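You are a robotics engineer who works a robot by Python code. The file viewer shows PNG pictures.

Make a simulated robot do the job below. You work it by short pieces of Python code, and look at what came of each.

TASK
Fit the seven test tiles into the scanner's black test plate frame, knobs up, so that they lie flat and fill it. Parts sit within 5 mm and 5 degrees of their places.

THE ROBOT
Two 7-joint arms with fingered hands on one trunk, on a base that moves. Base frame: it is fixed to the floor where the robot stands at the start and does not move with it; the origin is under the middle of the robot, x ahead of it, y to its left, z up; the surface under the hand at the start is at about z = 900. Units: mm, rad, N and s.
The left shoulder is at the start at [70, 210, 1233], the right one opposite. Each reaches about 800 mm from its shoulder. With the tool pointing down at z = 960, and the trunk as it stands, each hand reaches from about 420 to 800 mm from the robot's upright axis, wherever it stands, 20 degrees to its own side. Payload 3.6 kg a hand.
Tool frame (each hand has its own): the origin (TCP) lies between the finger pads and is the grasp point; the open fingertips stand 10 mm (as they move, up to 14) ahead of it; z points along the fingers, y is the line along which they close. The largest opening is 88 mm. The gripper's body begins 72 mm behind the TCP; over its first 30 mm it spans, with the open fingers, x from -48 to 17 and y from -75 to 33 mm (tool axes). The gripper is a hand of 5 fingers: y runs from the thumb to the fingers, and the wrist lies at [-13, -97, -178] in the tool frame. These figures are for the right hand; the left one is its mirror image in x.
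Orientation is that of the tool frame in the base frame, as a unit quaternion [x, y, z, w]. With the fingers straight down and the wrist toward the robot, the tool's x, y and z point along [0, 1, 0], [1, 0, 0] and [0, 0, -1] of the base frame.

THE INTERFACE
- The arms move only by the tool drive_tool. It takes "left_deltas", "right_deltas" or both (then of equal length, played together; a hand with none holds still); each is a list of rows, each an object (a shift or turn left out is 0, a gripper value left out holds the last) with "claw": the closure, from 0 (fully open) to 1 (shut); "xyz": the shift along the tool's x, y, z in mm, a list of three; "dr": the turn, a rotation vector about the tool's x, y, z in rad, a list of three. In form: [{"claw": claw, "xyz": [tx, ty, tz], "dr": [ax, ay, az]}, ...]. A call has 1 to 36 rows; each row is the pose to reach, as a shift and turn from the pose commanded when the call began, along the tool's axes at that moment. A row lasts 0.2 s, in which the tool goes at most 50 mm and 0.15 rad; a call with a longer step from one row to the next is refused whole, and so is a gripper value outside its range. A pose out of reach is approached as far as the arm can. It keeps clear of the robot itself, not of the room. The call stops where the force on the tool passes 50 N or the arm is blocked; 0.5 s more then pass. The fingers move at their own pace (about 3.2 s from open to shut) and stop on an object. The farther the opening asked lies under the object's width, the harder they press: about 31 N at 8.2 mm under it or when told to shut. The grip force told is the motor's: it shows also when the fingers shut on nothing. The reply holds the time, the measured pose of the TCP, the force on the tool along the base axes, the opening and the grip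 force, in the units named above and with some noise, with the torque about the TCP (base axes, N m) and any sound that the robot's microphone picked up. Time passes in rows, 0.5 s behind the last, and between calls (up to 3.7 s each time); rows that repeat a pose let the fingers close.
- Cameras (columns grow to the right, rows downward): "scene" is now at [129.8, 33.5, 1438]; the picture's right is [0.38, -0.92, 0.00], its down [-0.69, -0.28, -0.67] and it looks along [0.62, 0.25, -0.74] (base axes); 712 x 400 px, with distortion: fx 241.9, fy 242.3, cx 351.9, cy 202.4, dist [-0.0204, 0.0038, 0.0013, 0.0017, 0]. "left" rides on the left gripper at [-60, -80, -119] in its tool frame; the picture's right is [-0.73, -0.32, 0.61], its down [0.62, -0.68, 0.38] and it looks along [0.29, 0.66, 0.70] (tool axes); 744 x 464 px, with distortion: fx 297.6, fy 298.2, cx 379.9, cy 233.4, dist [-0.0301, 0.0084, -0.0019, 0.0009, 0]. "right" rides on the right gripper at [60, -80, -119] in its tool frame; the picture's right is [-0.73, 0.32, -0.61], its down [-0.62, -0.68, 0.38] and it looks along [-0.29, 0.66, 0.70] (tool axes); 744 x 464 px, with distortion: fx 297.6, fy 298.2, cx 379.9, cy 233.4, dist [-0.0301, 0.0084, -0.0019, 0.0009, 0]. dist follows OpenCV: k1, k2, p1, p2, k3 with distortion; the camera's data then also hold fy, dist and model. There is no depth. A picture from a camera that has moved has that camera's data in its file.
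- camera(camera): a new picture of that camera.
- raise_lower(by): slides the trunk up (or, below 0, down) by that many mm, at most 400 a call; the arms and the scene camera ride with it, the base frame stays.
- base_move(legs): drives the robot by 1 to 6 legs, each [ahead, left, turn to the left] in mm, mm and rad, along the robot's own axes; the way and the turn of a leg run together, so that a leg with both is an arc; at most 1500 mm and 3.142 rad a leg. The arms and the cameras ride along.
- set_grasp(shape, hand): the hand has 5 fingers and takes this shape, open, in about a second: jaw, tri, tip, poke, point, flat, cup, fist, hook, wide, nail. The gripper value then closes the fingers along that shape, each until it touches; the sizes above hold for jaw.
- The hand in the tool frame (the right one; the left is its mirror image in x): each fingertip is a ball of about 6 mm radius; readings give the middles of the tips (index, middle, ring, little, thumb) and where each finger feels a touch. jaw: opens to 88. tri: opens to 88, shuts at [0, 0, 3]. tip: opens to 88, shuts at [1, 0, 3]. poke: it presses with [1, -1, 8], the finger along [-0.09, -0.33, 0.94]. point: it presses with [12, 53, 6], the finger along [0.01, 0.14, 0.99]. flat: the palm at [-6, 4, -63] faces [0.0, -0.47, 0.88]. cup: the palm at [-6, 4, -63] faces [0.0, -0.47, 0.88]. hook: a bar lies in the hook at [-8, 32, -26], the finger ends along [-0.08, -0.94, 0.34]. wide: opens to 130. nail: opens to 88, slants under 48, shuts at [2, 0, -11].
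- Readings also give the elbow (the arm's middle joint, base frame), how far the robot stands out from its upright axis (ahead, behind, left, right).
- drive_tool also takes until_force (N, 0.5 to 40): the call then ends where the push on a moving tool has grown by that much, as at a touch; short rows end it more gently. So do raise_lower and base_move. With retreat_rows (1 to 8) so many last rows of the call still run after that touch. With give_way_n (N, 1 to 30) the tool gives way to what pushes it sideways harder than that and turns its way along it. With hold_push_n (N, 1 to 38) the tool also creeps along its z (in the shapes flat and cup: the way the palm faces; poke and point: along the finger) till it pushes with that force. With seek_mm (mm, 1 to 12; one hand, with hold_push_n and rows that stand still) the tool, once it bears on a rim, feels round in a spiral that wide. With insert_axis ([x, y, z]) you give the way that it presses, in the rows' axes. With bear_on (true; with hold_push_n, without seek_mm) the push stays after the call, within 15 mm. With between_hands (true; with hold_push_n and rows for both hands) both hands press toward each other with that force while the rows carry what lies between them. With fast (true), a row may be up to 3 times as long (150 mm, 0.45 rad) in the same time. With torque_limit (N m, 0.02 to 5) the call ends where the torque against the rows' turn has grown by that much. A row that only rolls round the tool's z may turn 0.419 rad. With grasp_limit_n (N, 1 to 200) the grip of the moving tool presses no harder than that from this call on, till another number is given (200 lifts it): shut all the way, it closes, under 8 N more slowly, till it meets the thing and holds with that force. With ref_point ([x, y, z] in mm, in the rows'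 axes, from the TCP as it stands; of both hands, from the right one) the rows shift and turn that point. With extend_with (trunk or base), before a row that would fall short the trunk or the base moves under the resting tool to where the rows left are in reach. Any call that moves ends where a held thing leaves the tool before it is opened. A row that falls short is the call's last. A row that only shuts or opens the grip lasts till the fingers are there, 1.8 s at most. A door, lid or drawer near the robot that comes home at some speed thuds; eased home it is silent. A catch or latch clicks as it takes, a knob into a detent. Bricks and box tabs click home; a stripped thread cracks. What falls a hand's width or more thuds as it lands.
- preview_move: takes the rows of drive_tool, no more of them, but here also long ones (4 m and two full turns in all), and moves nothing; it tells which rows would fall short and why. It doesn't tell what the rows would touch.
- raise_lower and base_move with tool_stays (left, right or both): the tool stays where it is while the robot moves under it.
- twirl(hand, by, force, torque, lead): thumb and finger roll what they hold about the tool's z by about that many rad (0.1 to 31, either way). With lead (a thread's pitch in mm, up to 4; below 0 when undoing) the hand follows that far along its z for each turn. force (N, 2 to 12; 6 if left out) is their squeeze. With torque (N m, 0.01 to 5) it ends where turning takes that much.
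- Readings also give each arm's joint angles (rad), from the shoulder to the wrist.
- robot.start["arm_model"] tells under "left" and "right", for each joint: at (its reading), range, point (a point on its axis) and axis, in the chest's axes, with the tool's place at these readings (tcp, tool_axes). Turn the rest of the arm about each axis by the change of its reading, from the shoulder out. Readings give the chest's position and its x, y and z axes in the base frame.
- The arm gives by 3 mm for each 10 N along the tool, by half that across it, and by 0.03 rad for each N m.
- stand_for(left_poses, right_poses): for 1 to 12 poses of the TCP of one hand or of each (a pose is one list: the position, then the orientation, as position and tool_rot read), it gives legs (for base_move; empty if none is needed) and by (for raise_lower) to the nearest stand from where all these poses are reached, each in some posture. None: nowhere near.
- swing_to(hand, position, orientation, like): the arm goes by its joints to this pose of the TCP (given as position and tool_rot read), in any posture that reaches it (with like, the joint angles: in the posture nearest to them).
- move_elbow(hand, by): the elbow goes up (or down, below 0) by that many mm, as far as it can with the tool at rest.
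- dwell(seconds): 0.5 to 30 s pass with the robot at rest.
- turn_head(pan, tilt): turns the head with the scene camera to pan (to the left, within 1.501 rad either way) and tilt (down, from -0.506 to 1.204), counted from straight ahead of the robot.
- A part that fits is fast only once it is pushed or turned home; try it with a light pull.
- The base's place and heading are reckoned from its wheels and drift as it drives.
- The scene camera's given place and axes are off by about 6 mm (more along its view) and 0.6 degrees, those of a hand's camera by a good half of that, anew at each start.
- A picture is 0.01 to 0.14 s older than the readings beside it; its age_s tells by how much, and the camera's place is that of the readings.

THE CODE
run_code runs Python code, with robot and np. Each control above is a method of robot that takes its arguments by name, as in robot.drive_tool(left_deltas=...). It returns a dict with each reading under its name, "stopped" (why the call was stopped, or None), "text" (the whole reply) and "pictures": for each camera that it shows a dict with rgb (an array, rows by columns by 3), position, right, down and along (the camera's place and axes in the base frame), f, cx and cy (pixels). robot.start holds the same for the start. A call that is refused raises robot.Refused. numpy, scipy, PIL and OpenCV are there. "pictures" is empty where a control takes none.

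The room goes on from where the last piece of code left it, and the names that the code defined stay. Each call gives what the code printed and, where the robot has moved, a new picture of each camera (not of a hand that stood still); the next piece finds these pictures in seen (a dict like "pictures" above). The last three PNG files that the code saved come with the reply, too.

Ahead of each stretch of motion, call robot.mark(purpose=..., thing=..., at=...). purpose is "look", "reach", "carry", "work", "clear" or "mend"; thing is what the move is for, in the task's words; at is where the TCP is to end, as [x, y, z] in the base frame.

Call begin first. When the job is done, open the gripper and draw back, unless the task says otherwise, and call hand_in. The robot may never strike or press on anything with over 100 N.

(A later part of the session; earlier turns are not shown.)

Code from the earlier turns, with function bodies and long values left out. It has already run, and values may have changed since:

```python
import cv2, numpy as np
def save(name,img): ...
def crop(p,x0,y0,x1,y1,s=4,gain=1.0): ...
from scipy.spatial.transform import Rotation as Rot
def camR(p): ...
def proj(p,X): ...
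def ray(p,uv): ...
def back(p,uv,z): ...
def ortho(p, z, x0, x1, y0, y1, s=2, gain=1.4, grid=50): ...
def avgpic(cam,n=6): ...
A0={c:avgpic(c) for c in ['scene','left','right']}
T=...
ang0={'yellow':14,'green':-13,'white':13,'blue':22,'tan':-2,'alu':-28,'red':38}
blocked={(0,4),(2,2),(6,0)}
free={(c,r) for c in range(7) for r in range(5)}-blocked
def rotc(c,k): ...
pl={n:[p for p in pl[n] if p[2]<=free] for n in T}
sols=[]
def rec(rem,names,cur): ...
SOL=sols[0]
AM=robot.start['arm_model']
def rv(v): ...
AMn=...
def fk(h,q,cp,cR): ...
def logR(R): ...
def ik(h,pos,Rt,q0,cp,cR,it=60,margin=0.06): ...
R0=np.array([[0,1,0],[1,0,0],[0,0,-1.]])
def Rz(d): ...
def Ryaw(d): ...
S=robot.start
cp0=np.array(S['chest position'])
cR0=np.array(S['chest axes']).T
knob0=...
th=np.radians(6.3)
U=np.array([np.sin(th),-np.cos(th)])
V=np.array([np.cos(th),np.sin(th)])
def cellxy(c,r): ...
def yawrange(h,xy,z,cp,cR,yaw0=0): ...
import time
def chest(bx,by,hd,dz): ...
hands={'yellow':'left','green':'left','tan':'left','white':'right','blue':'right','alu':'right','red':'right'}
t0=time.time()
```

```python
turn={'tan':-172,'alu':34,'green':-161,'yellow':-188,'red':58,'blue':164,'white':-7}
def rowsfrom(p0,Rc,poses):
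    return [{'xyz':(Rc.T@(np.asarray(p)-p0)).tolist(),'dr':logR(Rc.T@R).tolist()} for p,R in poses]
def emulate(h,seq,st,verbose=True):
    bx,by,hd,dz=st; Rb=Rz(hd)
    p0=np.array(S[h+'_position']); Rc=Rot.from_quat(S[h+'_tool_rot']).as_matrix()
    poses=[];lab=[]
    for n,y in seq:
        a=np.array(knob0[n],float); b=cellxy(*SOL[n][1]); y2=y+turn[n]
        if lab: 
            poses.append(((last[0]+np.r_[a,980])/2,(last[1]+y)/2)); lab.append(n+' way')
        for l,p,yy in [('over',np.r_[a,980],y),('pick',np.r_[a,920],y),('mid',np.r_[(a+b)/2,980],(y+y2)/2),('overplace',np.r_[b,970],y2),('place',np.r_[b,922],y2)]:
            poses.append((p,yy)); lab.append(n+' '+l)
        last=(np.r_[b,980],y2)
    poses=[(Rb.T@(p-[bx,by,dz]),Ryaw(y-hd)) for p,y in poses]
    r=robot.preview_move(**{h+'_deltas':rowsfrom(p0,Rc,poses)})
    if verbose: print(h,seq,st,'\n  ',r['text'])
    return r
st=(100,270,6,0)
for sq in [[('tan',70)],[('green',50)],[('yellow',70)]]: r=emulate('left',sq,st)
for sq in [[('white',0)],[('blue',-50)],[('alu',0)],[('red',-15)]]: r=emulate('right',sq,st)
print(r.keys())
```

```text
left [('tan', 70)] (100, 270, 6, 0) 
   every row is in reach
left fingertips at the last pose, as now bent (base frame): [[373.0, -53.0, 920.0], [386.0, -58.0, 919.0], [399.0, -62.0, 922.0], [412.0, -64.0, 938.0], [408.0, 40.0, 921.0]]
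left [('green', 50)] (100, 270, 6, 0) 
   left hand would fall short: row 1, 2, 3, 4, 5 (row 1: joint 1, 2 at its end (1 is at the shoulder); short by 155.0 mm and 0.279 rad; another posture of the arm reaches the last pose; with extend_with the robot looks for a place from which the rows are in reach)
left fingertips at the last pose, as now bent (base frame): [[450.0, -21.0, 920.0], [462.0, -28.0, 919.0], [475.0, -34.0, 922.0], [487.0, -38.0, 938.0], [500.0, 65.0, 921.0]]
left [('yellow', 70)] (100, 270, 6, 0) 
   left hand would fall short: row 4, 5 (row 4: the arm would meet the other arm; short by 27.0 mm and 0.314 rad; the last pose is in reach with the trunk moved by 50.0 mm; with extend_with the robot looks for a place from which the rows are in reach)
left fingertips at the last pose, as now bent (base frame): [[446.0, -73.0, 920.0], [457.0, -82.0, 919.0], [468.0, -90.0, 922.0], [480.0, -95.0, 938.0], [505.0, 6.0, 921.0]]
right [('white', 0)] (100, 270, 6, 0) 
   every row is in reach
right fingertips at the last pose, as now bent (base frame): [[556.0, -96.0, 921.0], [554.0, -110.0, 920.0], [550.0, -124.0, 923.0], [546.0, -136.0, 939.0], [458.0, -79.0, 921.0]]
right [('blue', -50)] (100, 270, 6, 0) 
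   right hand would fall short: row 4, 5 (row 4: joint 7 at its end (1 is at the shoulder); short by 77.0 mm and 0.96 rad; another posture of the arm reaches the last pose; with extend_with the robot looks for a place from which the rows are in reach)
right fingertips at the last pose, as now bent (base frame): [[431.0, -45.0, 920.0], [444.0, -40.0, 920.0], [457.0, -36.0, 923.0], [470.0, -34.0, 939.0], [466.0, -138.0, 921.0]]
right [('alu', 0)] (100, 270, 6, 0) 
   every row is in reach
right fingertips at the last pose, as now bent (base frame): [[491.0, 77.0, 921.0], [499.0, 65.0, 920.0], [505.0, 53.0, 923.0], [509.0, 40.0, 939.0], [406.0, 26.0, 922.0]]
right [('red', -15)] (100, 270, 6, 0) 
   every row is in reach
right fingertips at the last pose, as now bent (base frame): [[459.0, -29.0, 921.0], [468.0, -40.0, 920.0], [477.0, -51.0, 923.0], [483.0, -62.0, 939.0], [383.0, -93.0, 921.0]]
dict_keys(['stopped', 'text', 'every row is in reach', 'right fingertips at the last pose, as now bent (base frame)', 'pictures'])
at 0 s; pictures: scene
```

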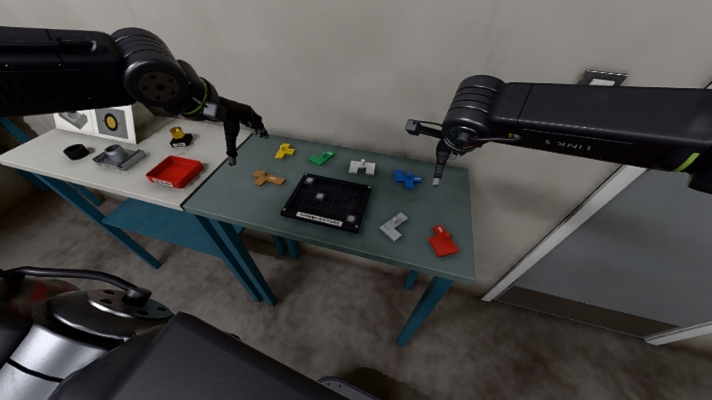

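```python
def sub1(k,p,q):
    pp=p-k*(k@p); qq=q-k*(k@q); return np.arctan2(k@np.cross(pp,qq),pp@qq)
def three(a1,a2,a3,R):
    # R = rv(a1 t1) rv(a2 t2) rv(a3 t3)
    p=a3; q=R@a3; c=a1@a2
    al=(c*(a2@p)-a1@q)/(c*c-1); be=(c*(a1@q)-a2@p)/(c*c-1); cr=np.cross(a1,a2)
    g2=(1-al*al-be*be-2*al*be*c)/(cr@cr)
    if g2<0: return []
    out=[]
    for g in (np.sqrt(g2),-np.sqrt(g2)):
        z=al*a1+be*a2+g*cr
        t2=sub1(a2,p,z); t1=sub1(a1,z,q)
        R3=(rv(a1*t1)@rv(a2*t2)).T@R
        v=np.cross(a3,[0.3,0.5,0.7]); out.append(np.array([t1,t2,sub1(a3,v,R3@v)]))
    return out
def wrap(a): return (a+np.pi)%(2*np.pi)-np.pi
def ik_all(h,pos,Rt,cp,cR,n=48):
    m=AMn[h]; pos=cR.T@(pos-cp); Rt=cR.T@Rt
    Sh=m['pt'][1]; W0=m['pt'][5]; E=m['pt'][3]; ax=m['ax']
    Rall=Rt@m['R'].T; W=pos+Rall@(W0-m['tcp']); d=np.linalg.norm(W-Sh)
    k=ax[3]; u=W0-E; v=Sh-E; up=u-k*(k@u); vp=v-k*(k@v)
    dp2=d*d-(k@(u-v))**2; c=(up@up+vp@vp-dp2)/(2*np.linalg.norm(up)*np.linalg.norm(vp))
    if abs(c)>1: return []
    t0=sub1(k,u,v); out=[]
    for t4 in (t0+np.arccos(c),t0-np.arccos(c)):
        t4=wrap(t4); q4=m['at'][3]+t4
        if not m['rng'][3,0]<q4<m['rng'][3,1]: continue
        R4=rv(k*t4); W1=R4@u+E-Sh; a=W1/np.linalg.norm(W1); b=(W-Sh)/d
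        cr=np.cross(a,b); Ra=rv(cr/np.linalg.norm(cr)*np.arccos(np.clip(a@b,-1,1)))
        for ps in np.linspace(0,2*np.pi,n,endpoint=False):
            Rs=rv(b*ps)@Ra
            for s3 in three(ax[0],ax[1],ax[2],Rs):
                qs=wrap(m['at'][:3]+s3)
                if (qs<m['rng'][:3,0]).any() or (qs>m['rng'][:3,1]).any(): continue
                for w3 in three(ax[4],ax[5],ax[6],(Rs@R4).T@Rall):
                    q=np.r_[qs,q4,wrap(m['at'][4:]+w3)]
                    mg=min((q-m['rng'][:,0]).min(),(m['rng'][:,1]-q).min())
                    if mg>0: out.append((mg,q,cR@(Rs@(E-Sh)+Sh)+cp))
    return out
def best(h,xy,z,yaw,cp,cR,branch):
    s=[x for x in ik_all(h,np.r_[xy,z],Ryaw(yaw),cp,cR,30) if x[1][5]*branch>0 and x[2][2]>1050]
    return max(s,key=lambda x:x[0]) if s else None
yaws=np.arange(-180,181,15)
def mapline(h,xy,cp,cR,branch,z=940):
    o=''
    for y in yaws:
        b=best(h,xy,z,y,cp,cR,branch); o+=('|' if y%90==0 else '')+('.' if b is None else str(min(9,int(b[0]*10))))
    return o
for st in [(110,240,6,0)]:
    cp,cR=chest(*st); print(st)
    for h in ['left','right']:
        for br in [-1,1]:
            print(h,br)
            for n in knob0: print('  %-7s'%n,turn[n],'\t',mapline(h,knob0[n],cp,cR,br),'   ',mapline(h,cellxy(*SOL[n][1]),cp,cR,br))
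```

```text
(110, 240, 6, 0)
left -1
  yellow  -188 	 |......|025677|553311|0.....|.     |..0134|676544|322110|0.....|.
  green   -161 	 |......|246776|543210|......|.     |.00235|676544|221100|00....|.
  white   -7 	 |......|.34554|4320..|......|.     |...134|677654|32110.|......|.
  blue    164 	 |......|......|......|......|.     |.01245|776553|22110.|......|.
  tan     -172 	 |..0012|456544|331100|0.....|.     |113446|543221|211100|0..000|1
  alu     34 	 |...023|333321|0.....|......|.     |011235|654433|211100|0...0.|0
  red     58 	 |......|......|......|......|.     |012346|655443|221100|......|0
left 1
  yellow  -188 	 |......|035613|553311|00....|.     |..1235|632544|322110|0.....|.
  green   -161 	 |......|255226|543210|......|.     |.01235|630444|221100|00....|.
  white   -7 	 |......|.34144|4320..|......|.     |...135|631554|32110.|......|.
  blue    164 	 |......|......|......|......|.     |.01345|514543|22110.|......|.
  tan     -172 	 |..0012|455134|331100|0.....|.     |113446|403221|211111|111000|1
  alu     34 	 |...023|203321|0.....|......|.     |011335|631433|211100|00000.|0
  red     58 	 |......|......|......|......|.     |012356|404433|221100|......|0
right -1
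  yellow  -188 	 |......|......|......|......|.     |......|.01112|234566|664320|.
  green   -161 	 |......|....02|344544|2.....|.     |......|...012|234566|664310|.
  white   -7 	 |......|..0123|456776|41....|.     |......|000112|235566|65421.|.
  blue    164 	 |......|.01224|466765|31....|.     |00....|000111|233345|664421|0
  tan     -172 	 |......|......|.01222|210...|.     |10000.|..0001|222334|456442|1
  alu     34 	 |0000..|..0000|111234|543211|0     |......|...001|233466|665420|.
  red     58 	 |110...|011111|123455|321110|1     |1000..|.01111|122334|565432|1
right 1
  yellow  -188 	 |......|......|......|......|.     |......|.01112|234550|465320|.
  green   -161 	 |......|....02|344324|2.....|.     |......|...012|234562|365320|.
  white   -7 	 |......|..0123|456136|41....|.     |......|000112|234531|55431.|.
  blue    164 	 |.....0|.01224|463155|31....|.     |00...0|000111|233341|364421|0
  tan     -172 	 |......|......|.01221|210...|.     |200000|000001|222334|146443|2
  alu     34 	 |000000|0.0000|111223|543211|0     |......|...001|233464|155421|.
  red     58 	 |110000|011111|123455|432110|1     |100000|011111|122333|165432|1
at 0 s; pictures: none, as the robot has not moved
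```

```python
def bestplan(n,h,cp,cR,ys):
    o=[]
    for y in ys:
        a=best(h,knob0[n],925,y,cp,cR,-1); b=best(h,cellxy(*SOL[n][1]),925,y+turn[n],cp,cR,-1)
        if a and b: o.append((round(min(a[0],b[0]),2),y,a,b))
    return max(o,key=lambda x:x[0]) if o else (None,None,None,None)
t0=time.time()
for st in [(110,240,6,0),(110,270,6,0),(130,270,6,0),(130,270,6,40),(130,270,6,-40),(130,250,6,20),(130,220,12,20),(130,290,0,20),(150,270,6,40)]:
    cp,cR=chest(*st)
    print(st,{n:bestplan(n,hands[n],cp,cR,range(20,91,10) if n!='blue' else range(-70,-9,10))[:2] for n in ['yellow','green','tan','blue']},round(time.time()-t0))
```

```text
(110, 240, 6, 0) {'yellow': (np.float64(0.23), 50), 'green': (np.float64(0.27), 30), 'tan': (np.float64(0.27), 20), 'blue': (np.float64(0.31), -20)} 1
(110, 270, 6, 0) {'yellow': (np.float64(0.2), 50), 'green': (np.float64(0.25), 30), 'tan': (np.float64(0.2), 20), 'blue': (np.float64(0.3), -20)} 2
(130, 270, 6, 0) {'yellow': (np.float64(0.22), 50), 'green': (np.float64(0.31), 30), 'tan': (np.float64(0.17), 20), 'blue': (np.float64(0.35), -20)} 3
(130, 270, 6, 40) {'yellow': (np.float64(0.23), 50), 'green': (np.float64(0.31), 30), 'tan': (np.float64(0.2), 20), 'blue': (np.float64(0.36), -20)} 4
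(130, 270, 6, -40) {'yellow': (np.float64(0.22), 50), 'green': (np.float64(0.29), 30), 'tan': (np.float64(0.18), 20), 'blue': (np.float64(0.31), -20)} 5
(130, 250, 6, 20) {'yellow': (np.float64(0.25), 50), 'green': (np.float64(0.32), 30), 'tan': (np.float64(0.22), 20), 'blue': (np.float64(0.37), -20)} 6
(130, 220, 12, 20) {'yellow': (np.float64(0.22), 50), 'green': (np.float64(0.29), 30), 'tan': (np.float64(0.31), 20), 'blue': (np.float64(0.34), -10)} 7
(130, 290, 0, 20) {'yellow': (np.float64(0.26), 40), 'green': (np.float64(0.35), 20), 'tan': (np.float64(0.11), 20), 'blue': (np.float64(0.32), -30)} 8
(150, 270, 6, 40) {'yellow': (np.float64(0.26), 40), 'green': (np.float64(0.34), 20), 'tan': (np.float64(0.18), 20), 'blue': (np.float64(0.34), -10)} 9
at 0 s; pictures: none, as the robot has not moved
```

```python
robot.mark(purpose='reach',thing='test tiles (stand in front of the test plate frame)',at=[684,303,1100])
r=robot.base_move(legs=[[132,228,0.105]])
print(r['text']); S1=r
```

```text
time: 2.3
left_position: [507.6, 659.8, 1143.8]
left_tool_rot: [0.67, 0.742, -0.002, 0.0]
left_contact_force: [0.2, 0.4, -0.2]
left_torque: [-0.02, -0.02, 0.0]
left_grip_width: 87.9
left_grip_force: 0.0
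left_shape: jaw
left_fingertips: [[-6.1, 48.9, 1.9], [9.5, 49.6, 2.6], [23.2, 50.1, -0.1], [35.7, 48.4, -16.2], [-0.4, -50.2, 1.2]]
left_joint angles: [0.333, 2.063, -0.297, 2.192, 1.644, -0.796, 0.595]
left_elbow: [126.8, 721.8, 1369.9]
right_position: [688.1, 305.1, 1098.5]
right_tool_rot: [0.671, 0.742, -0.002, 0.0]
right_contact_force: [-0.5, -0.4, -0.1]
right_torque: [0.01, -0.01, -0.01]
right_grip_width: 87.6
right_grip_force: 0.1
right_shape: jaw
right_fingertips: [[5.1, 49.1, 2.2], [-9.4, 50.6, 3.0], [-24.1, 49.7, 0.2], [-35.4, 47.8, -15.2], [-0.5, -50.2, 0.2]]
right_joint angles: [1.944, 0.276, -1.897, 1.634, -1.878, 1.203, -1.682]
right_elbow: [506.1, 4.3, 1333.7]
trunk travel left (down, up): [-769.0, 171.0]
robot x, y, heading: [124.7, 237.7, 0.096]
stands out: [633.0, 267.0, 564.0, 330.0]
chest position: [125.4, 238.8, 1233.4]
chest axes: [[0.9948, 0.1018, -0.003], [-0.1018, 0.9948, -0.0027], [0.0027, 0.003, 1.0]]
head pan, tilt: [0.391, 0.838]
at 2 s; pictures: scene, right, left
```

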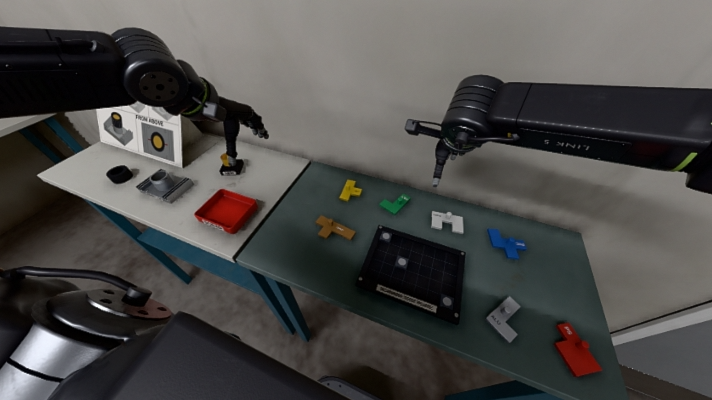

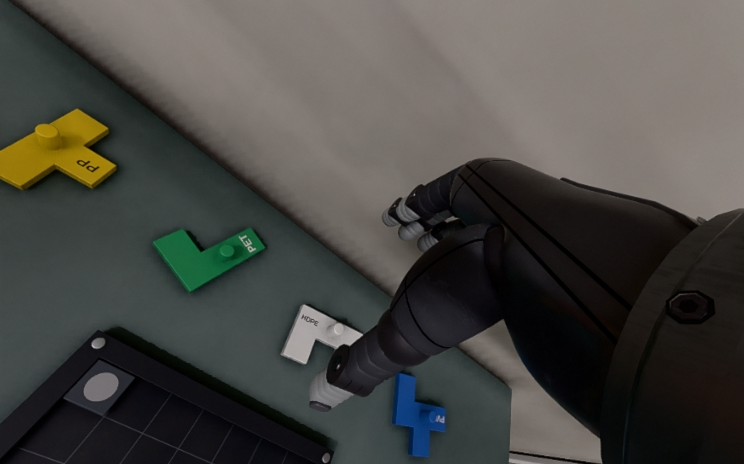

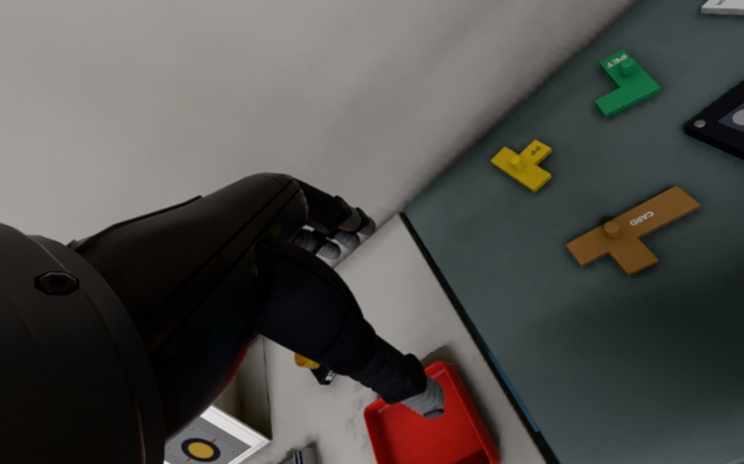

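```python
A1={c:avgpic(c) for c in ['scene','left','right']}
src='''
from scipy.ndimage import map_coordinates, gaussian_filter1d
DN=['pitch','inset','thick','kr','kh','floor','top','clr','bw','fw','bin','btop','disc']
def L(**k):
    v=np.zeros(len(DN))
    for a,b in k.items(): v[DN.index(a)]=b
    return v
def outline(cells):
    cs=set(cells); E={}
    for (x,y) in cs:
        if (x,y-1) not in cs: E[(x-.5,y-.5)]=(x+.5,y-.5)
        if (x+1,y) not in cs: E[(x+.5,y-.5)]=(x+.5,y+.5)
        if (x,y+1) not in cs: E[(x+.5,y+.5)]=(x-.5,y+.5)
        if (x-1,y) not in cs: E[(x-.5,y+.5)]=(x-.5,y-.5)
    p=min(E); pts=[p]
    while E[pts[-1]]!=p: pts.append(E[pts[-1]])
    pts=np.array(pts); out=[]
    for i in range(len(pts)):
        a=pts[i]-pts[i-1]; b=pts[(i+1)%len(pts)]-pts[i]
        if abs(a@b)<.5: out.append((pts[i],np.array([-a[1],a[0]])+np.array([-b[1],b[0]])))
    return out
OUT={n:outline(T[n]) for n in T}
def objRt(v):
    # v: x,y,z,theta(deg),tiltx,tilty(deg, base axes); local x = column axis, local y = row axis
    return rv(np.radians([v[4],v[5],0]))@Rz(v[3]-90),np.array(v[:3])
def seg(a,b,D,step,end,tag):
    l=np.linalg.norm((b-a)@D); n=max(1,int((l-2*end)/step)+1)
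    ts=np.linspace(end/l,1-end/l,n) if n>1 else [.5]
    return [(a+(b-a)*t,(b-a)@D/l,tag) for t in ts]
def circ(cx,cy,r,z,n,tag):
    return [(np.array([cx+r*np.cos(a),cy+r*np.sin(a),z]),np.array([-np.sin(a),np.cos(a),0]),tag) for a in np.linspace(0,2*np.pi,n,endpoint=False)]
def samples(n,D,camloc,step=4):
    o=[]
    if n in T:
        vs=[(L(pitch=p[0],inset=m[0]),L(pitch=p[1],inset=m[1])) for p,m in OUT[n]]
        for i in range(len(vs)):
            a,b=vs[i],vs[(i+1)%len(vs)]
            at=np.array([a[0],a[1],L(thick=1)]); bt=np.array([b[0],b[1],L(thick=1)])
            d=(bt-at)@D; nrm=np.array([d[1],-d[0],0])/np.linalg.norm(d); w=camloc-(at+bt)@D/2
            wpx=(nrm@w)/(w@w)*D[2]*290
            if wpx<=0.3: o+=seg(at,bt,D,step,3,'sil')
            else:
                if wpx>2.5: o+=seg(at,bt,D,step,3,'crease')
                o+=seg(np.array([a[0],a[1],L()]),np.array([b[0],b[1],L()]),D,step,3,'bot' if wpx>2.5 else 'mix')
        o+=circ(L(),L(),L(kr=1),L(thick=1,kh=1),14,'ktop')
        a0=np.arctan2(camloc[1],camloc[0]); rr=np.hypot(*camloc[:2])
        if rr>30:
            for a in (a0+np.arccos(D[3]/rr),a0-np.arccos(D[3]/rr)):
                o+=seg(np.array([L(kr=np.cos(a)),L(kr=np.sin(a)),L(thick=1)]),np.array([L(kr=np.cos(a)),L(kr=np.sin(a)),L(thick=1,kh=1)]),D,4,3,'kside')
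    else:
        z=L(floor=1)
        for c in range(6):
            for r in range(5): o+=seg(np.array([L(pitch=c-2.5),L(pitch=r-2.5),z]),np.array([L(pitch=c-2.5),L(pitch=r-1.5),z]),D,5,6,'line')
        for c in range(7):
            for r in range(4): o+=seg(np.array([L(pitch=c-3.5),L(pitch=r-1.5),z]),np.array([L(pitch=c-2.5),L(pitch=r-1.5),z]),D,5,6,'line')
        def rect(x0,x1,y0,y1,z,tag,st):
            c=[np.array([x0,y0,z]),np.array([x1,y0,z]),np.array([x1,y1,z]),np.array([x0,y1,z])]
            return sum([seg(c[i],c[(i+1)%4],D,st,3,tag) for i in range(4)],[])
        for c,r in blocked:
            o+=circ(L(pitch=c-3),L(pitch=r-2),L(disc=1),L(btop=1),16,'disc')
            o+=rect(L(pitch=c-3.5,bin=1),L(pitch=c-2.5,bin=-1),L(pitch=r-2.5,bin=1),L(pitch=r-1.5,bin=-1),L(btop=1),'block',4)
        o+=rect(L(pitch=-3.5,clr=-1),L(pitch=3.5,clr=1),L(pitch=-2.5,clr=-1),L(pitch=2.5,clr=1),L(top=1),'inner',8)
        o+=rect(L(pitch=-3.5,bw=-1),L(pitch=3.5,bw=1),L(pitch=-2.5,fw=-1),L(pitch=2.5,bw=1),L(top=1),'outer',8)
    return np.array([x[0] for x in o]),np.array([x[1] for x in o]),np.array([x[2] for x in o])
def boxes(n,D):
    d=dict(zip(DN,D)); p=d['pitch']; B=[]
    if n in T:
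        h=p/2-d['inset']
        for (x,y) in T[n]:
            for (u,v) in [(1,0),(0,1)]:
                if (x+u,y+v) in T[n]: B.append(([x*p-h,y*p-h,0],[(x+u)*p+h,(y+v)*p+h,d['thick']]))
        k=d['kr']+.3
        for a,b in [(1,.45),(.45,1),(.8,.8)]: B.append(([-k*a,-k*b,0],[k*a,k*b,d['thick']+d['kh']]))
    else:
        h=p/2-d['bin']
        for c,r in blocked: B.append(([(c-3)*p-h,(r-2)*p-h,0],[(c-3)*p+h,(r-2)*p+h,d['btop']]))
        X=3.5*p+d['clr'];Y=2.5*p+d['clr'];XO=3.5*p+d['bw']
        B+=[([X,-Y,0],[XO,Y,d['top']]),([-XO,-Y,0],[-X,Y,d['top']]),([-XO,Y,0],[XO,2.5*p+d['bw'],d['top']]),([-XO,-2.5*p-d['fw'],0],[XO,-Y,d['top']])]
    return np.array(B,float)
def occluded(X,cam,poses,D,own=None,tags=None):
    occ=np.zeros(len(X),bool)
    for n,v in poses.items():
        R,t=objRt(v); x=(X-t)@R; d=(cam-t)@R-x; d/=np.linalg.norm(d,axis=1,keepdims=True); d[np.abs(d)<1e-9]=1e-9
        B=boxes(n,D)
        for i,(lo,hi) in enumerate(B):
            t1=(lo+.05-x)/d; t2=(hi-.05-x)/d
            tn=np.minimum(t1,t2).max(1); tf=np.maximum(t1,t2).min(1)
            o=(tf>tn)&(tf>0.3)
            if n==own and n in T and i>=len(B)-3: o&=~np.isin(tags,['ktop','kside'])
            occ|=o
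    return occ
def corr(p,m,b=None):
    q=dict(p); R=camR(p)
    pos=p['position']+R.T@m[:3]; R=(R.T@rv(np.radians(m[3:]))).T
    if b is not None:
        Rb=Rz(b[2]); pos=Rb@pos+[b[0],b[1],0]; R=R@Rb.T
    q['position']=pos; q['right'],q['down'],q['along']=R
    return q
def vcam(v,M): return corr(v['pic'],M['m_'+v['cam']]+M['e_'+v['id']],M['base'] if v.get('old') else None)
WT={'sil':1,'crease':.7,'bot':.5,'mix':.25,'ktop':.6,'kside':.3,'line':1,'disc':1,'block':.5,'inner':.3,'outer':.15}
def measure(v,M,w=3.,only=None):
    p=vcam(v,M); D=M['D']; img=np.asarray(v['pic']['rgb'],np.float32); H,W=img.shape[:2]
    poses={n:M[k] for n,k in v['objs'].items()}; out=[]
    for n,k in v['objs'].items():
        if only and n not in only: continue
        R,t=objRt(M[k]); A,tg,tag=samples(n,D,(p['position']-t)@R)
        X=(A@D)@R.T+t; uv=proj(p,X); tt=proj(p,X+tg@R.T*.5)-uv
        ok=(uv[:,0]>4)&(uv[:,0]<W-5)&(uv[:,1]>4)&(uv[:,1]<H-5)
        ok&=~occluded(X,p['position'],poses,D,n,tag)
        if n=='frame':
            nn=np.cross(tg,[0,0,1])@R.T
            for s in (-2.5,2.5): ok&=~((tag=='line')&occluded(X+s*nn,p['position'],poses,D))
        if v.get('mask') is not None:
            ii=np.clip(uv.round().astype(int),0,[W-1,H-1]); ok&=v['mask'][ii[:,1],ii[:,0]]==0
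        if ok.sum()<3: continue
        A,tag,uv,tt=A[ok],tag[ok],uv[ok],tt[ok]; tt/=np.linalg.norm(tt,axis=1,keepdims=True); nr=np.c_[tt[:,1],-tt[:,0]]
        s=np.arange(-w-3,w+3.01,.25); pr=0
        rnd=np.isin(tag,['ktop','disc'])[:,None,None]
        for a in (-1.5,-.75,0,.75,1.5):
            q=(uv[:,None]+s[None,:,None]*nr[:,None]+a*tt[:,None]*np.where(rnd,.5,1)).astype(np.float32)
            pr=pr+cv2.remap(img,q[...,0],q[...,1],cv2.INTER_CUBIC,borderMode=cv2.BORDER_REPLICATE)/5
        g=gaussian_filter1d(pr,2,axis=1,order=1)*4; gl=g@[.3,.59,.11]
        G=np.sqrt(gl**2+.15*((g-gl[...,None])**2).sum(-1))
        Ld=np.maximum(0,-gaussian_filter1d(pr.mean(-1),3,axis=1,order=2)*16)
        G=np.where((tag=='line')[:,None],Ld,G)
        pk=np.zeros_like(G,bool); pk[:,1:-1]=(G[:,1:-1]>G[:,:-2])&(G[:,1:-1]>=G[:,2:]); pk&=np.abs(s)<=w
        sc=G*pk*np.exp(-.5*(s/(w*.7))**2); i=np.clip(sc.argmax(1),1,len(s)-2); j=np.arange(len(i))
        a,b,c=G[j,i-1],G[j,i],G[j,i+1]; off=s[i]+.25*np.clip(.5*(a-c)/(a-2*b+c-1e-9),-1,1)
        good=(sc.max(1)>0)&(b>np.where(tag=='line',.6,1.2))
        wt=np.array([WT[x] for x in tag])*np.clip(b/np.where(tag=='line',2,6),0,1)*v.get('w',1)
        if good.sum(): out.append(dict(n=n,k=k,A=A[good],uv=(uv+off[:,None]*nr)[good],nr=nr[good],wt=wt[good],tag=tag[good]))
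    v['meas']=out
def vres(v,M,raw=False):
    p=vcam(v,M); o=[]
    for m in v['meas']:
        R,t=objRt(M[m['k']]); e=((proj(p,(m['A']@M['D'])@R.T+t)-m['uv'])*m['nr']).sum(1)
        o.append(e if raw else e*m['wt']/.5)
    return np.concatenate(o) if o else np.zeros(0)
def solve(views,M,free,prior,it=4,c=.5):
    idx=[(k,i) for k in free for i in range(len(M[k]))]
    deps=[{'D','m_'+v['cam'],'e_'+v['id']}|({'base'} if v.get('old') else set())|{m['k'] for m in v['meas']} for v in views]
    for _ in range(it):
        Hm=np.zeros((len(idx),)*2); g=np.zeros(len(idx))
        for v,dp in list(zip(views,deps))+[(None,None)]:
            f=(lambda:prior(M)) if v is None else (lambda:vres(v,M))
            r=f()
            if not len(r): continue
            w=np.ones(len(r)) if v is None else 1/(1+(vres(v,M,True)/c)**2)
            js=[j for j,(k,i) in enumerate(idx) if dp is None or k in dp]; J=np.zeros((len(r),len(js)))
            for a,j in enumerate(js):
                k,i=idx[j]; M[k][i]+=1e-3; J[:,a]=(f()-r)/1e-3; M[k][i]-=1e-3
            if js: Hm[np.ix_(js,js)]+=J.T@(J*w[:,None]); g[js]+=J.T@(w*r)
        Hm+=1e-4*np.eye(len(idx)); d=-np.linalg.solve(Hm,g)
        for j,(k,i) in enumerate(idx): M[k][i]+=d[j]
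    sd=np.sqrt(np.diag(np.linalg.inv(Hm))); return {k:np.array([sd[j] for j,(kk,i) in enumerate(idx) if kk==k]) for k in free}
def overlay(v,M,box=None,s=3,gain=1.6,meas=True):
    p=vcam(v,M); H,W=p['rgb'].shape[:2]; x0,y0,x1,y1=box or (0,0,W,H)
    im=cv2.resize(np.asarray(p['rgb'],np.float32)[y0:y1,x0:x1],None,fx=s,fy=s,interpolation=cv2.INTER_CUBIC)
    im=np.ascontiguousarray((255*(np.clip(im,0,255)/255)**(1/gain)).astype(np.uint8))
    poses={n:M[k] for n,k in v['objs'].items()}
    for n,k in v['objs'].items():
        R,t=objRt(M[k]); A,tg,tag=samples(n,M['D'],(p['position']-t)@R,2.5); X=(A@M['D'])@R.T+t
        for u in proj(p,X)[~occluded(X,p['position'],poses,M['D'],n,tag)]:
            if abs(u).max()<3000: cv2.circle(im,tuple(int(round(a)) for a in (u-[x0,y0]+.5)*s-.5),1,(255,0,255),-1)
    if v.get('mask') is not None:
        cs,_=cv2.findContours(cv2.resize(v['mask'][y0:y1,x0:x1],None,fx=s,fy=s,interpolation=0),cv2.RETR_LIST,cv2.CHAIN_APPROX_SIMPLE); cv2.drawContours(im,cs,-1,(0,255,255),1)
    return im
def polymask(polys,shape=(464,744)):
    m=np.zeros(shape,np.uint8)
    for q in polys: cv2.fillPoly(m,[np.array(q,np.int32)],1)
    return m
'''
exec(src)
M={'D':np.array([28.3,1,7,6.5,18,2,10,.5,14,28,.5,10,9.5]),'base':np.zeros(3),'zt':np.array([901.,0,0])}
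for c in A0: M['m_'+c]=np.zeros(6)
for n in T: M[n]=np.array([*knob0[n],901,ang0[n],0,0],float)
M['frame']=np.array([*cellxy(3,2),901,6.3,0,0])
allobj={n:n for n in list(T)+['frame']}
mR=polymask([[(303,385),(330,345),(385,310),(412,250),(378,225),(385,195),(470,150),(744,190),(744,464),(590,464),(500,335),(325,420),(305,412)]])
mL=polymask([[(0,210),(270,165),(365,200),(382,235),(345,260),(385,335),(448,380),(448,425),(400,415),(260,345),(170,464),(0,464)]])
VIEWS=[]
for i,Aa in enumerate([A0,A1]):
    for c in Aa:
        VIEWS.append(dict(id=c+str(i),cam=c,pic=Aa[c],old=i==0,objs=dict(allobj),mask={'scene':None,'left':mL,'right':mR}[c],w=.6 if c=='scene' else 1)); M['e_'+c+str(i)]=np.zeros(6)
for c in A1: save(c+'_o.png',ortho(A1[c],908,380,880,-220,620,2))
```

```text
at 2 s; pictures: scene_o.png, left_o.png, right_o.png
```

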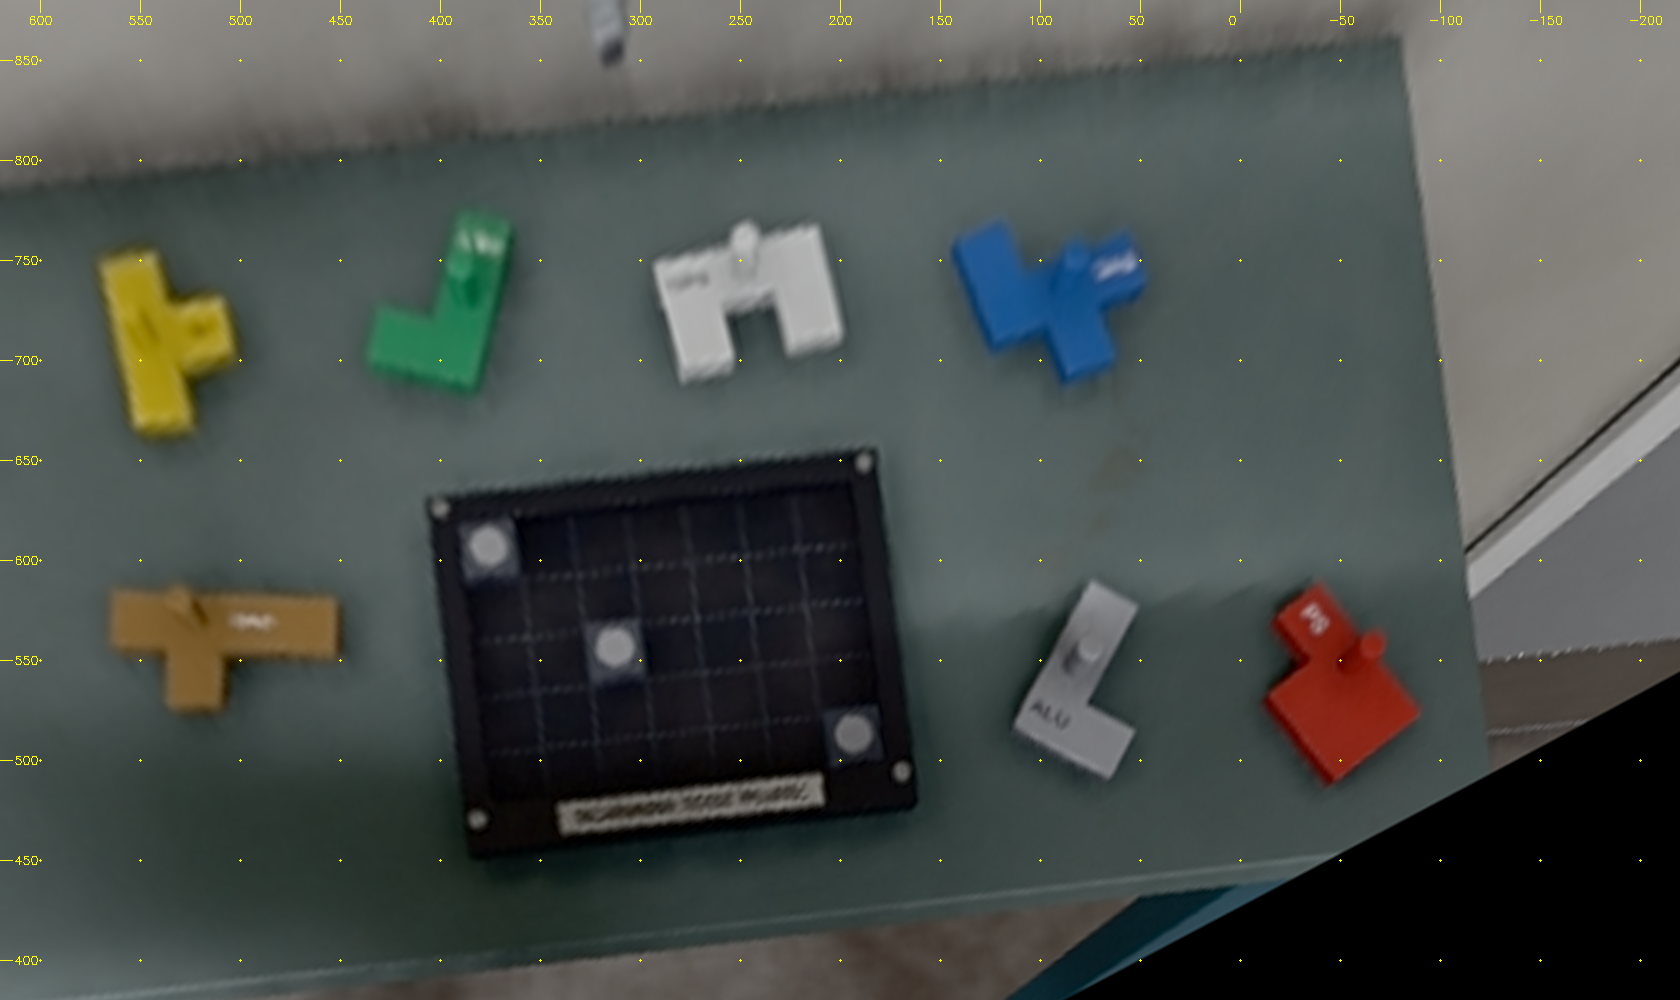

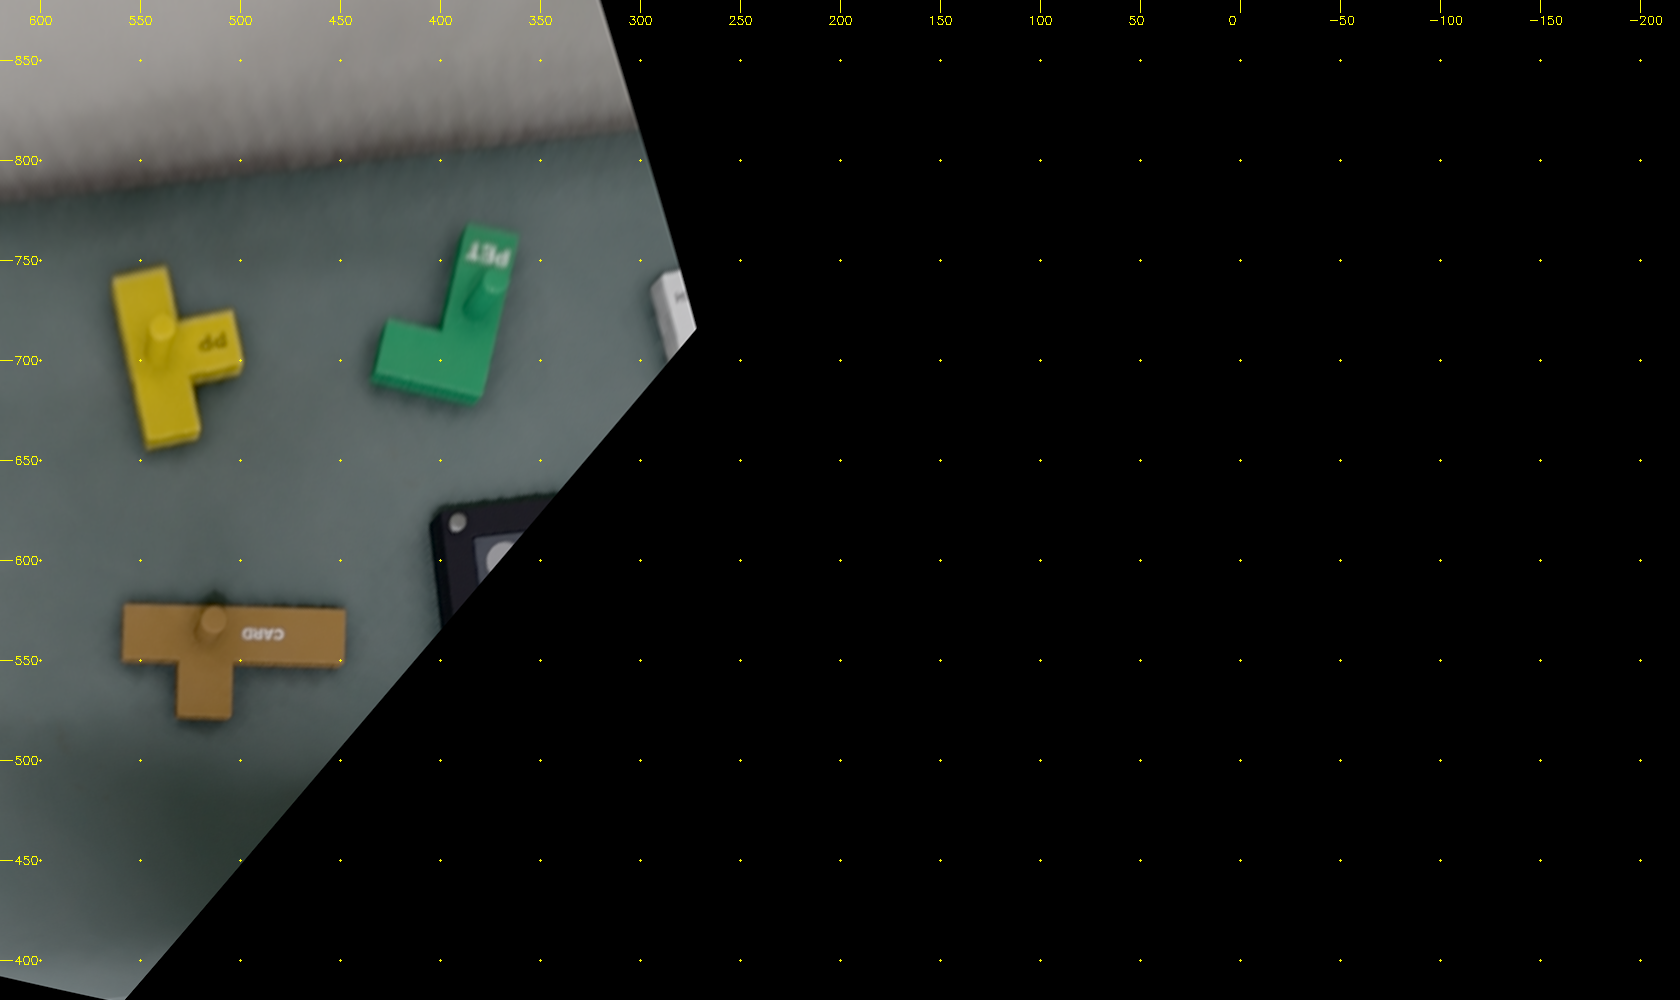

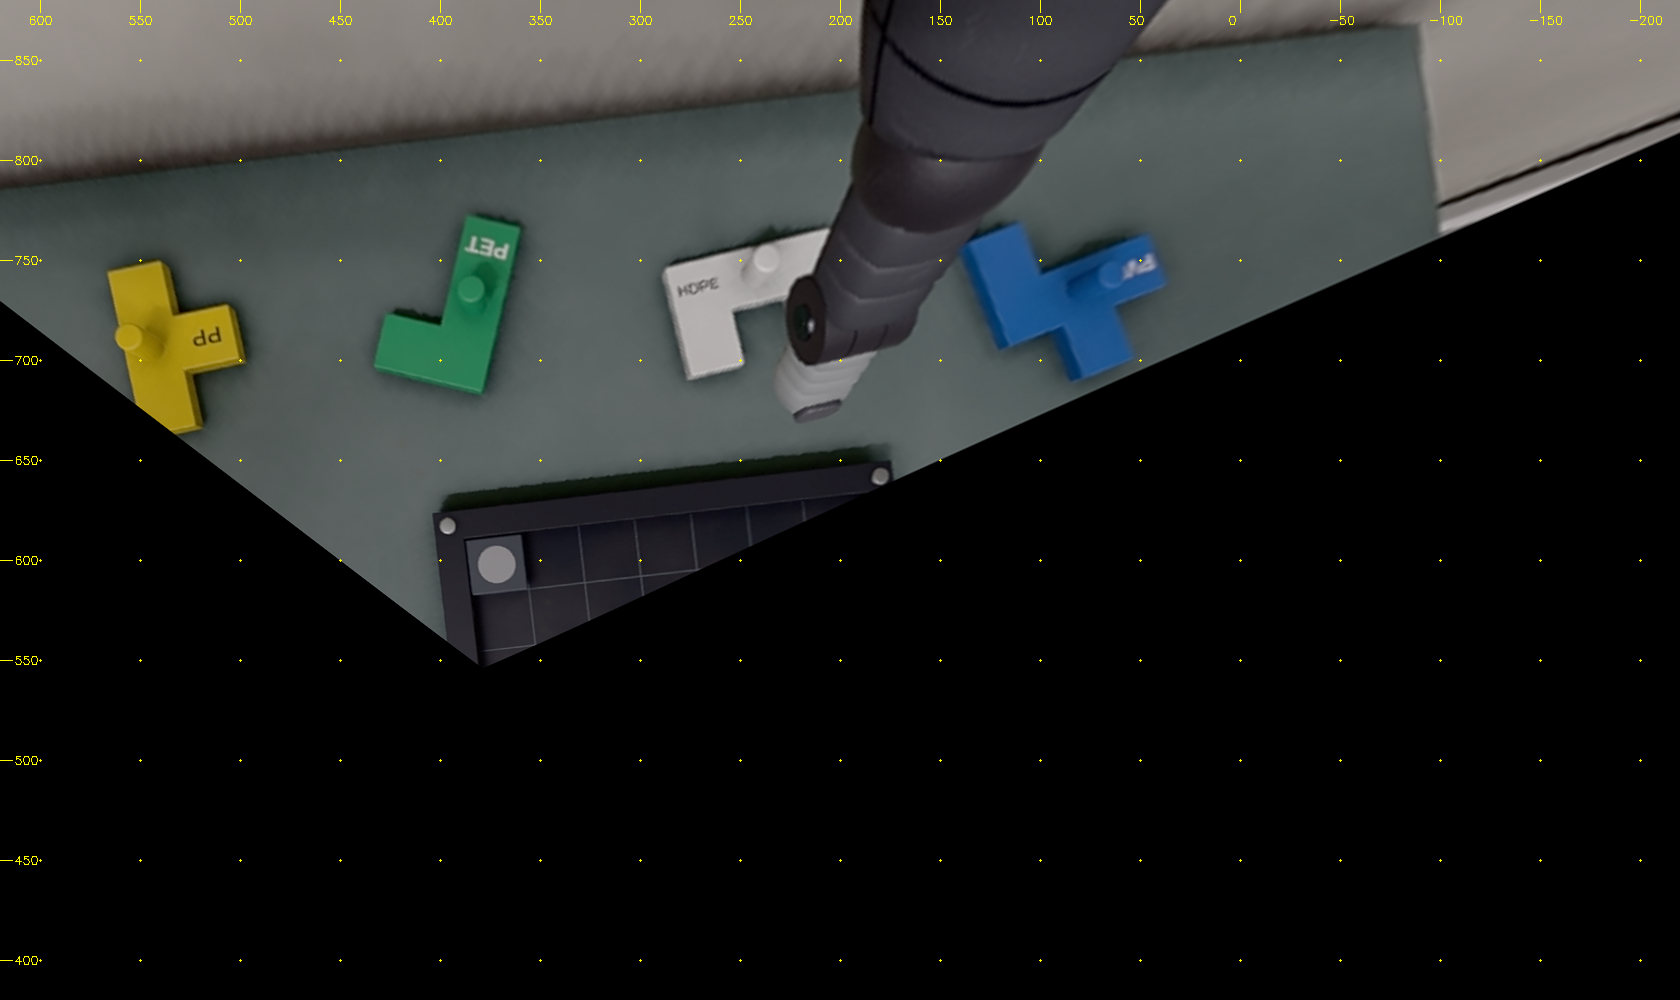

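```python
np.set_printoptions(precision=2,suppress=True,linewidth=170)
D0=M['D'].copy(); DS=np.array([1,1,2,1,3,3,3,1,3,5,1,3,1])
ONTABLE=list(T)+['frame']; INFRAME=[]
def prior(M):
    o=[(M['D']-D0)/DS,M['base']/[4,4,.5],(M['zt']-[900,0,0])/[5,.15,.15]]
    for c in ['scene','left','right']: o.append(M['m_'+c]/(np.array([4,4,7,.5,.5,.5]) if c=='scene' else np.array([2.3,2.3,4,.3,.3,.3])))
    for v in VIEWS: o.append(M['e_'+v['id']]/[.6,.6,.6,.1,.1,.1])
    zt=M['zt']
    for k in ONTABLE+INFRAME:
        v=M[k]; z=zt[0]+np.radians(zt[1])*(v[1]-280)-np.radians(zt[2])*(v[0]-550)+(M['D'][5] if k in INFRAME else 0)
        o.append(np.array([v[2]-z,v[4]-zt[1],v[5]-zt[2]])/.03)
    return np.concatenate(o)
def report(views,M):
    for v in views:
        e=vres(v,M,True); print(v['id'],len(e),'med %.2f'%np.median(np.abs(e)),'inl %.2f'%(np.abs(e)<.7).mean(),M['e_'+v['id']])
t0=time.time()
fr=['base','zt']+['m_'+c for c in A0]+['e_'+v['id'] for v in VIEWS]+ONTABLE
for w,c,fd in [(5,3,0),(4,2,0),(3,1,1),(2.5,.7,1),(2,.5,1),(2,.4,1)]:
    for v in VIEWS: measure(v,M,w)
    sd=solve(VIEWS,M,fr+(['D'] if fd else []),prior,3,c)
print(time.time()-t0)
report(VIEWS,M)
for k in ['D','base','zt','m_scene','m_left','m_right']+ONTABLE: print(k,M[k],sd[k])
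save('a.png',overlay(VIEWS[1],M,(330,0,744,350),4)); save('b.png',overlay(VIEWS[2],M,(0,30,400,464),3)); save('c.png',overlay(VIEWS[5],M,(0,90,480,464),3))
```

```text
7.485088586807251
scene0 1088 med 0.17 inl 0.75 [-0.13  0.01  0.01 -0.01 -0.    0.  ]
left0 920 med 0.12 inl 0.89 [ 0.02  0.17  0.16 -0.02 -0.03 -0.01]
right0 464 med 0.09 inl 0.93 [ 0.43 -0.08 -0.09 -0.01 -0.02  0.  ]
scene1 1093 med 0.15 inl 0.84 [ 0.06  0.08 -0.01  0.01  0.02 -0.01]
left1 305 med 0.15 inl 0.84 [-0.11 -0.19 -0.15  0.02  0.04 -0.01]
right1 462 med 0.11 inl 0.92 [-0.37  0.13  0.17 -0.   -0.03 -0.  ]
D [27.92  0.46  6.88  6.1  17.34  5.78 11.73  0.38 14.23 25.54  0.55 12.61  9.1 ] [0.2  0.04 0.23 0.08 0.22 0.26 0.53 0.18 0.34 0.66 0.11 0.31 0.09]
base [2.96 1.16 0.01] [1.37 2.1  0.09]
zt [902.41   0.07  -0.05] [3.06 0.1  0.12]
m_scene [-3.46  3.9   0.09 -0.05  0.45 -0.26] [2.08 1.94 3.31 0.14 0.17 0.17]
m_left [-1.4  -0.22  0.38  0.07  0.09 -0.13] [1.74 1.72 2.35 0.16 0.13 0.16]
m_right [ 0.99  0.72  3.56 -0.08 -0.44 -0.02] [1.79 1.67 2.44 0.16 0.15 0.15]
yellow [703.85 541.2  902.89  12.11   0.07  -0.05] [2.78 1.92 3.11 0.27 0.1  0.12]
green [726.32 382.13 902.7  -13.07   0.07  -0.05] [2.85 1.94 3.1  0.25 0.1  0.12]
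white [740.7  244.83 902.53  13.71   0.07  -0.05] [2.96 2.42 3.11 0.26 0.1  0.12]
blue [733.38  85.63 902.32  21.57   0.08  -0.05] [3.07 3.25 3.13 0.24 0.1  0.12]
tan [564.41 516.58 902.73  -1.36   0.07  -0.05] [2.28 1.76 3.08 0.25 0.1  0.12]
alu [543.79  78.96 902.15 -28.15   0.07  -0.05] [2.47 3.18 3.08 0.23 0.1  0.12]
red [544.84 -58.34 901.97  38.12   0.07  -0.05] [2.7  4.04 3.12 0.33 0.1  0.12]
frame [552.36 280.79 902.42   6.69   0.07  -0.05] [2.28 2.13 3.06 0.19 0.1  0.12]
at 2 s; pictures: a.png, b.png, c.png
```

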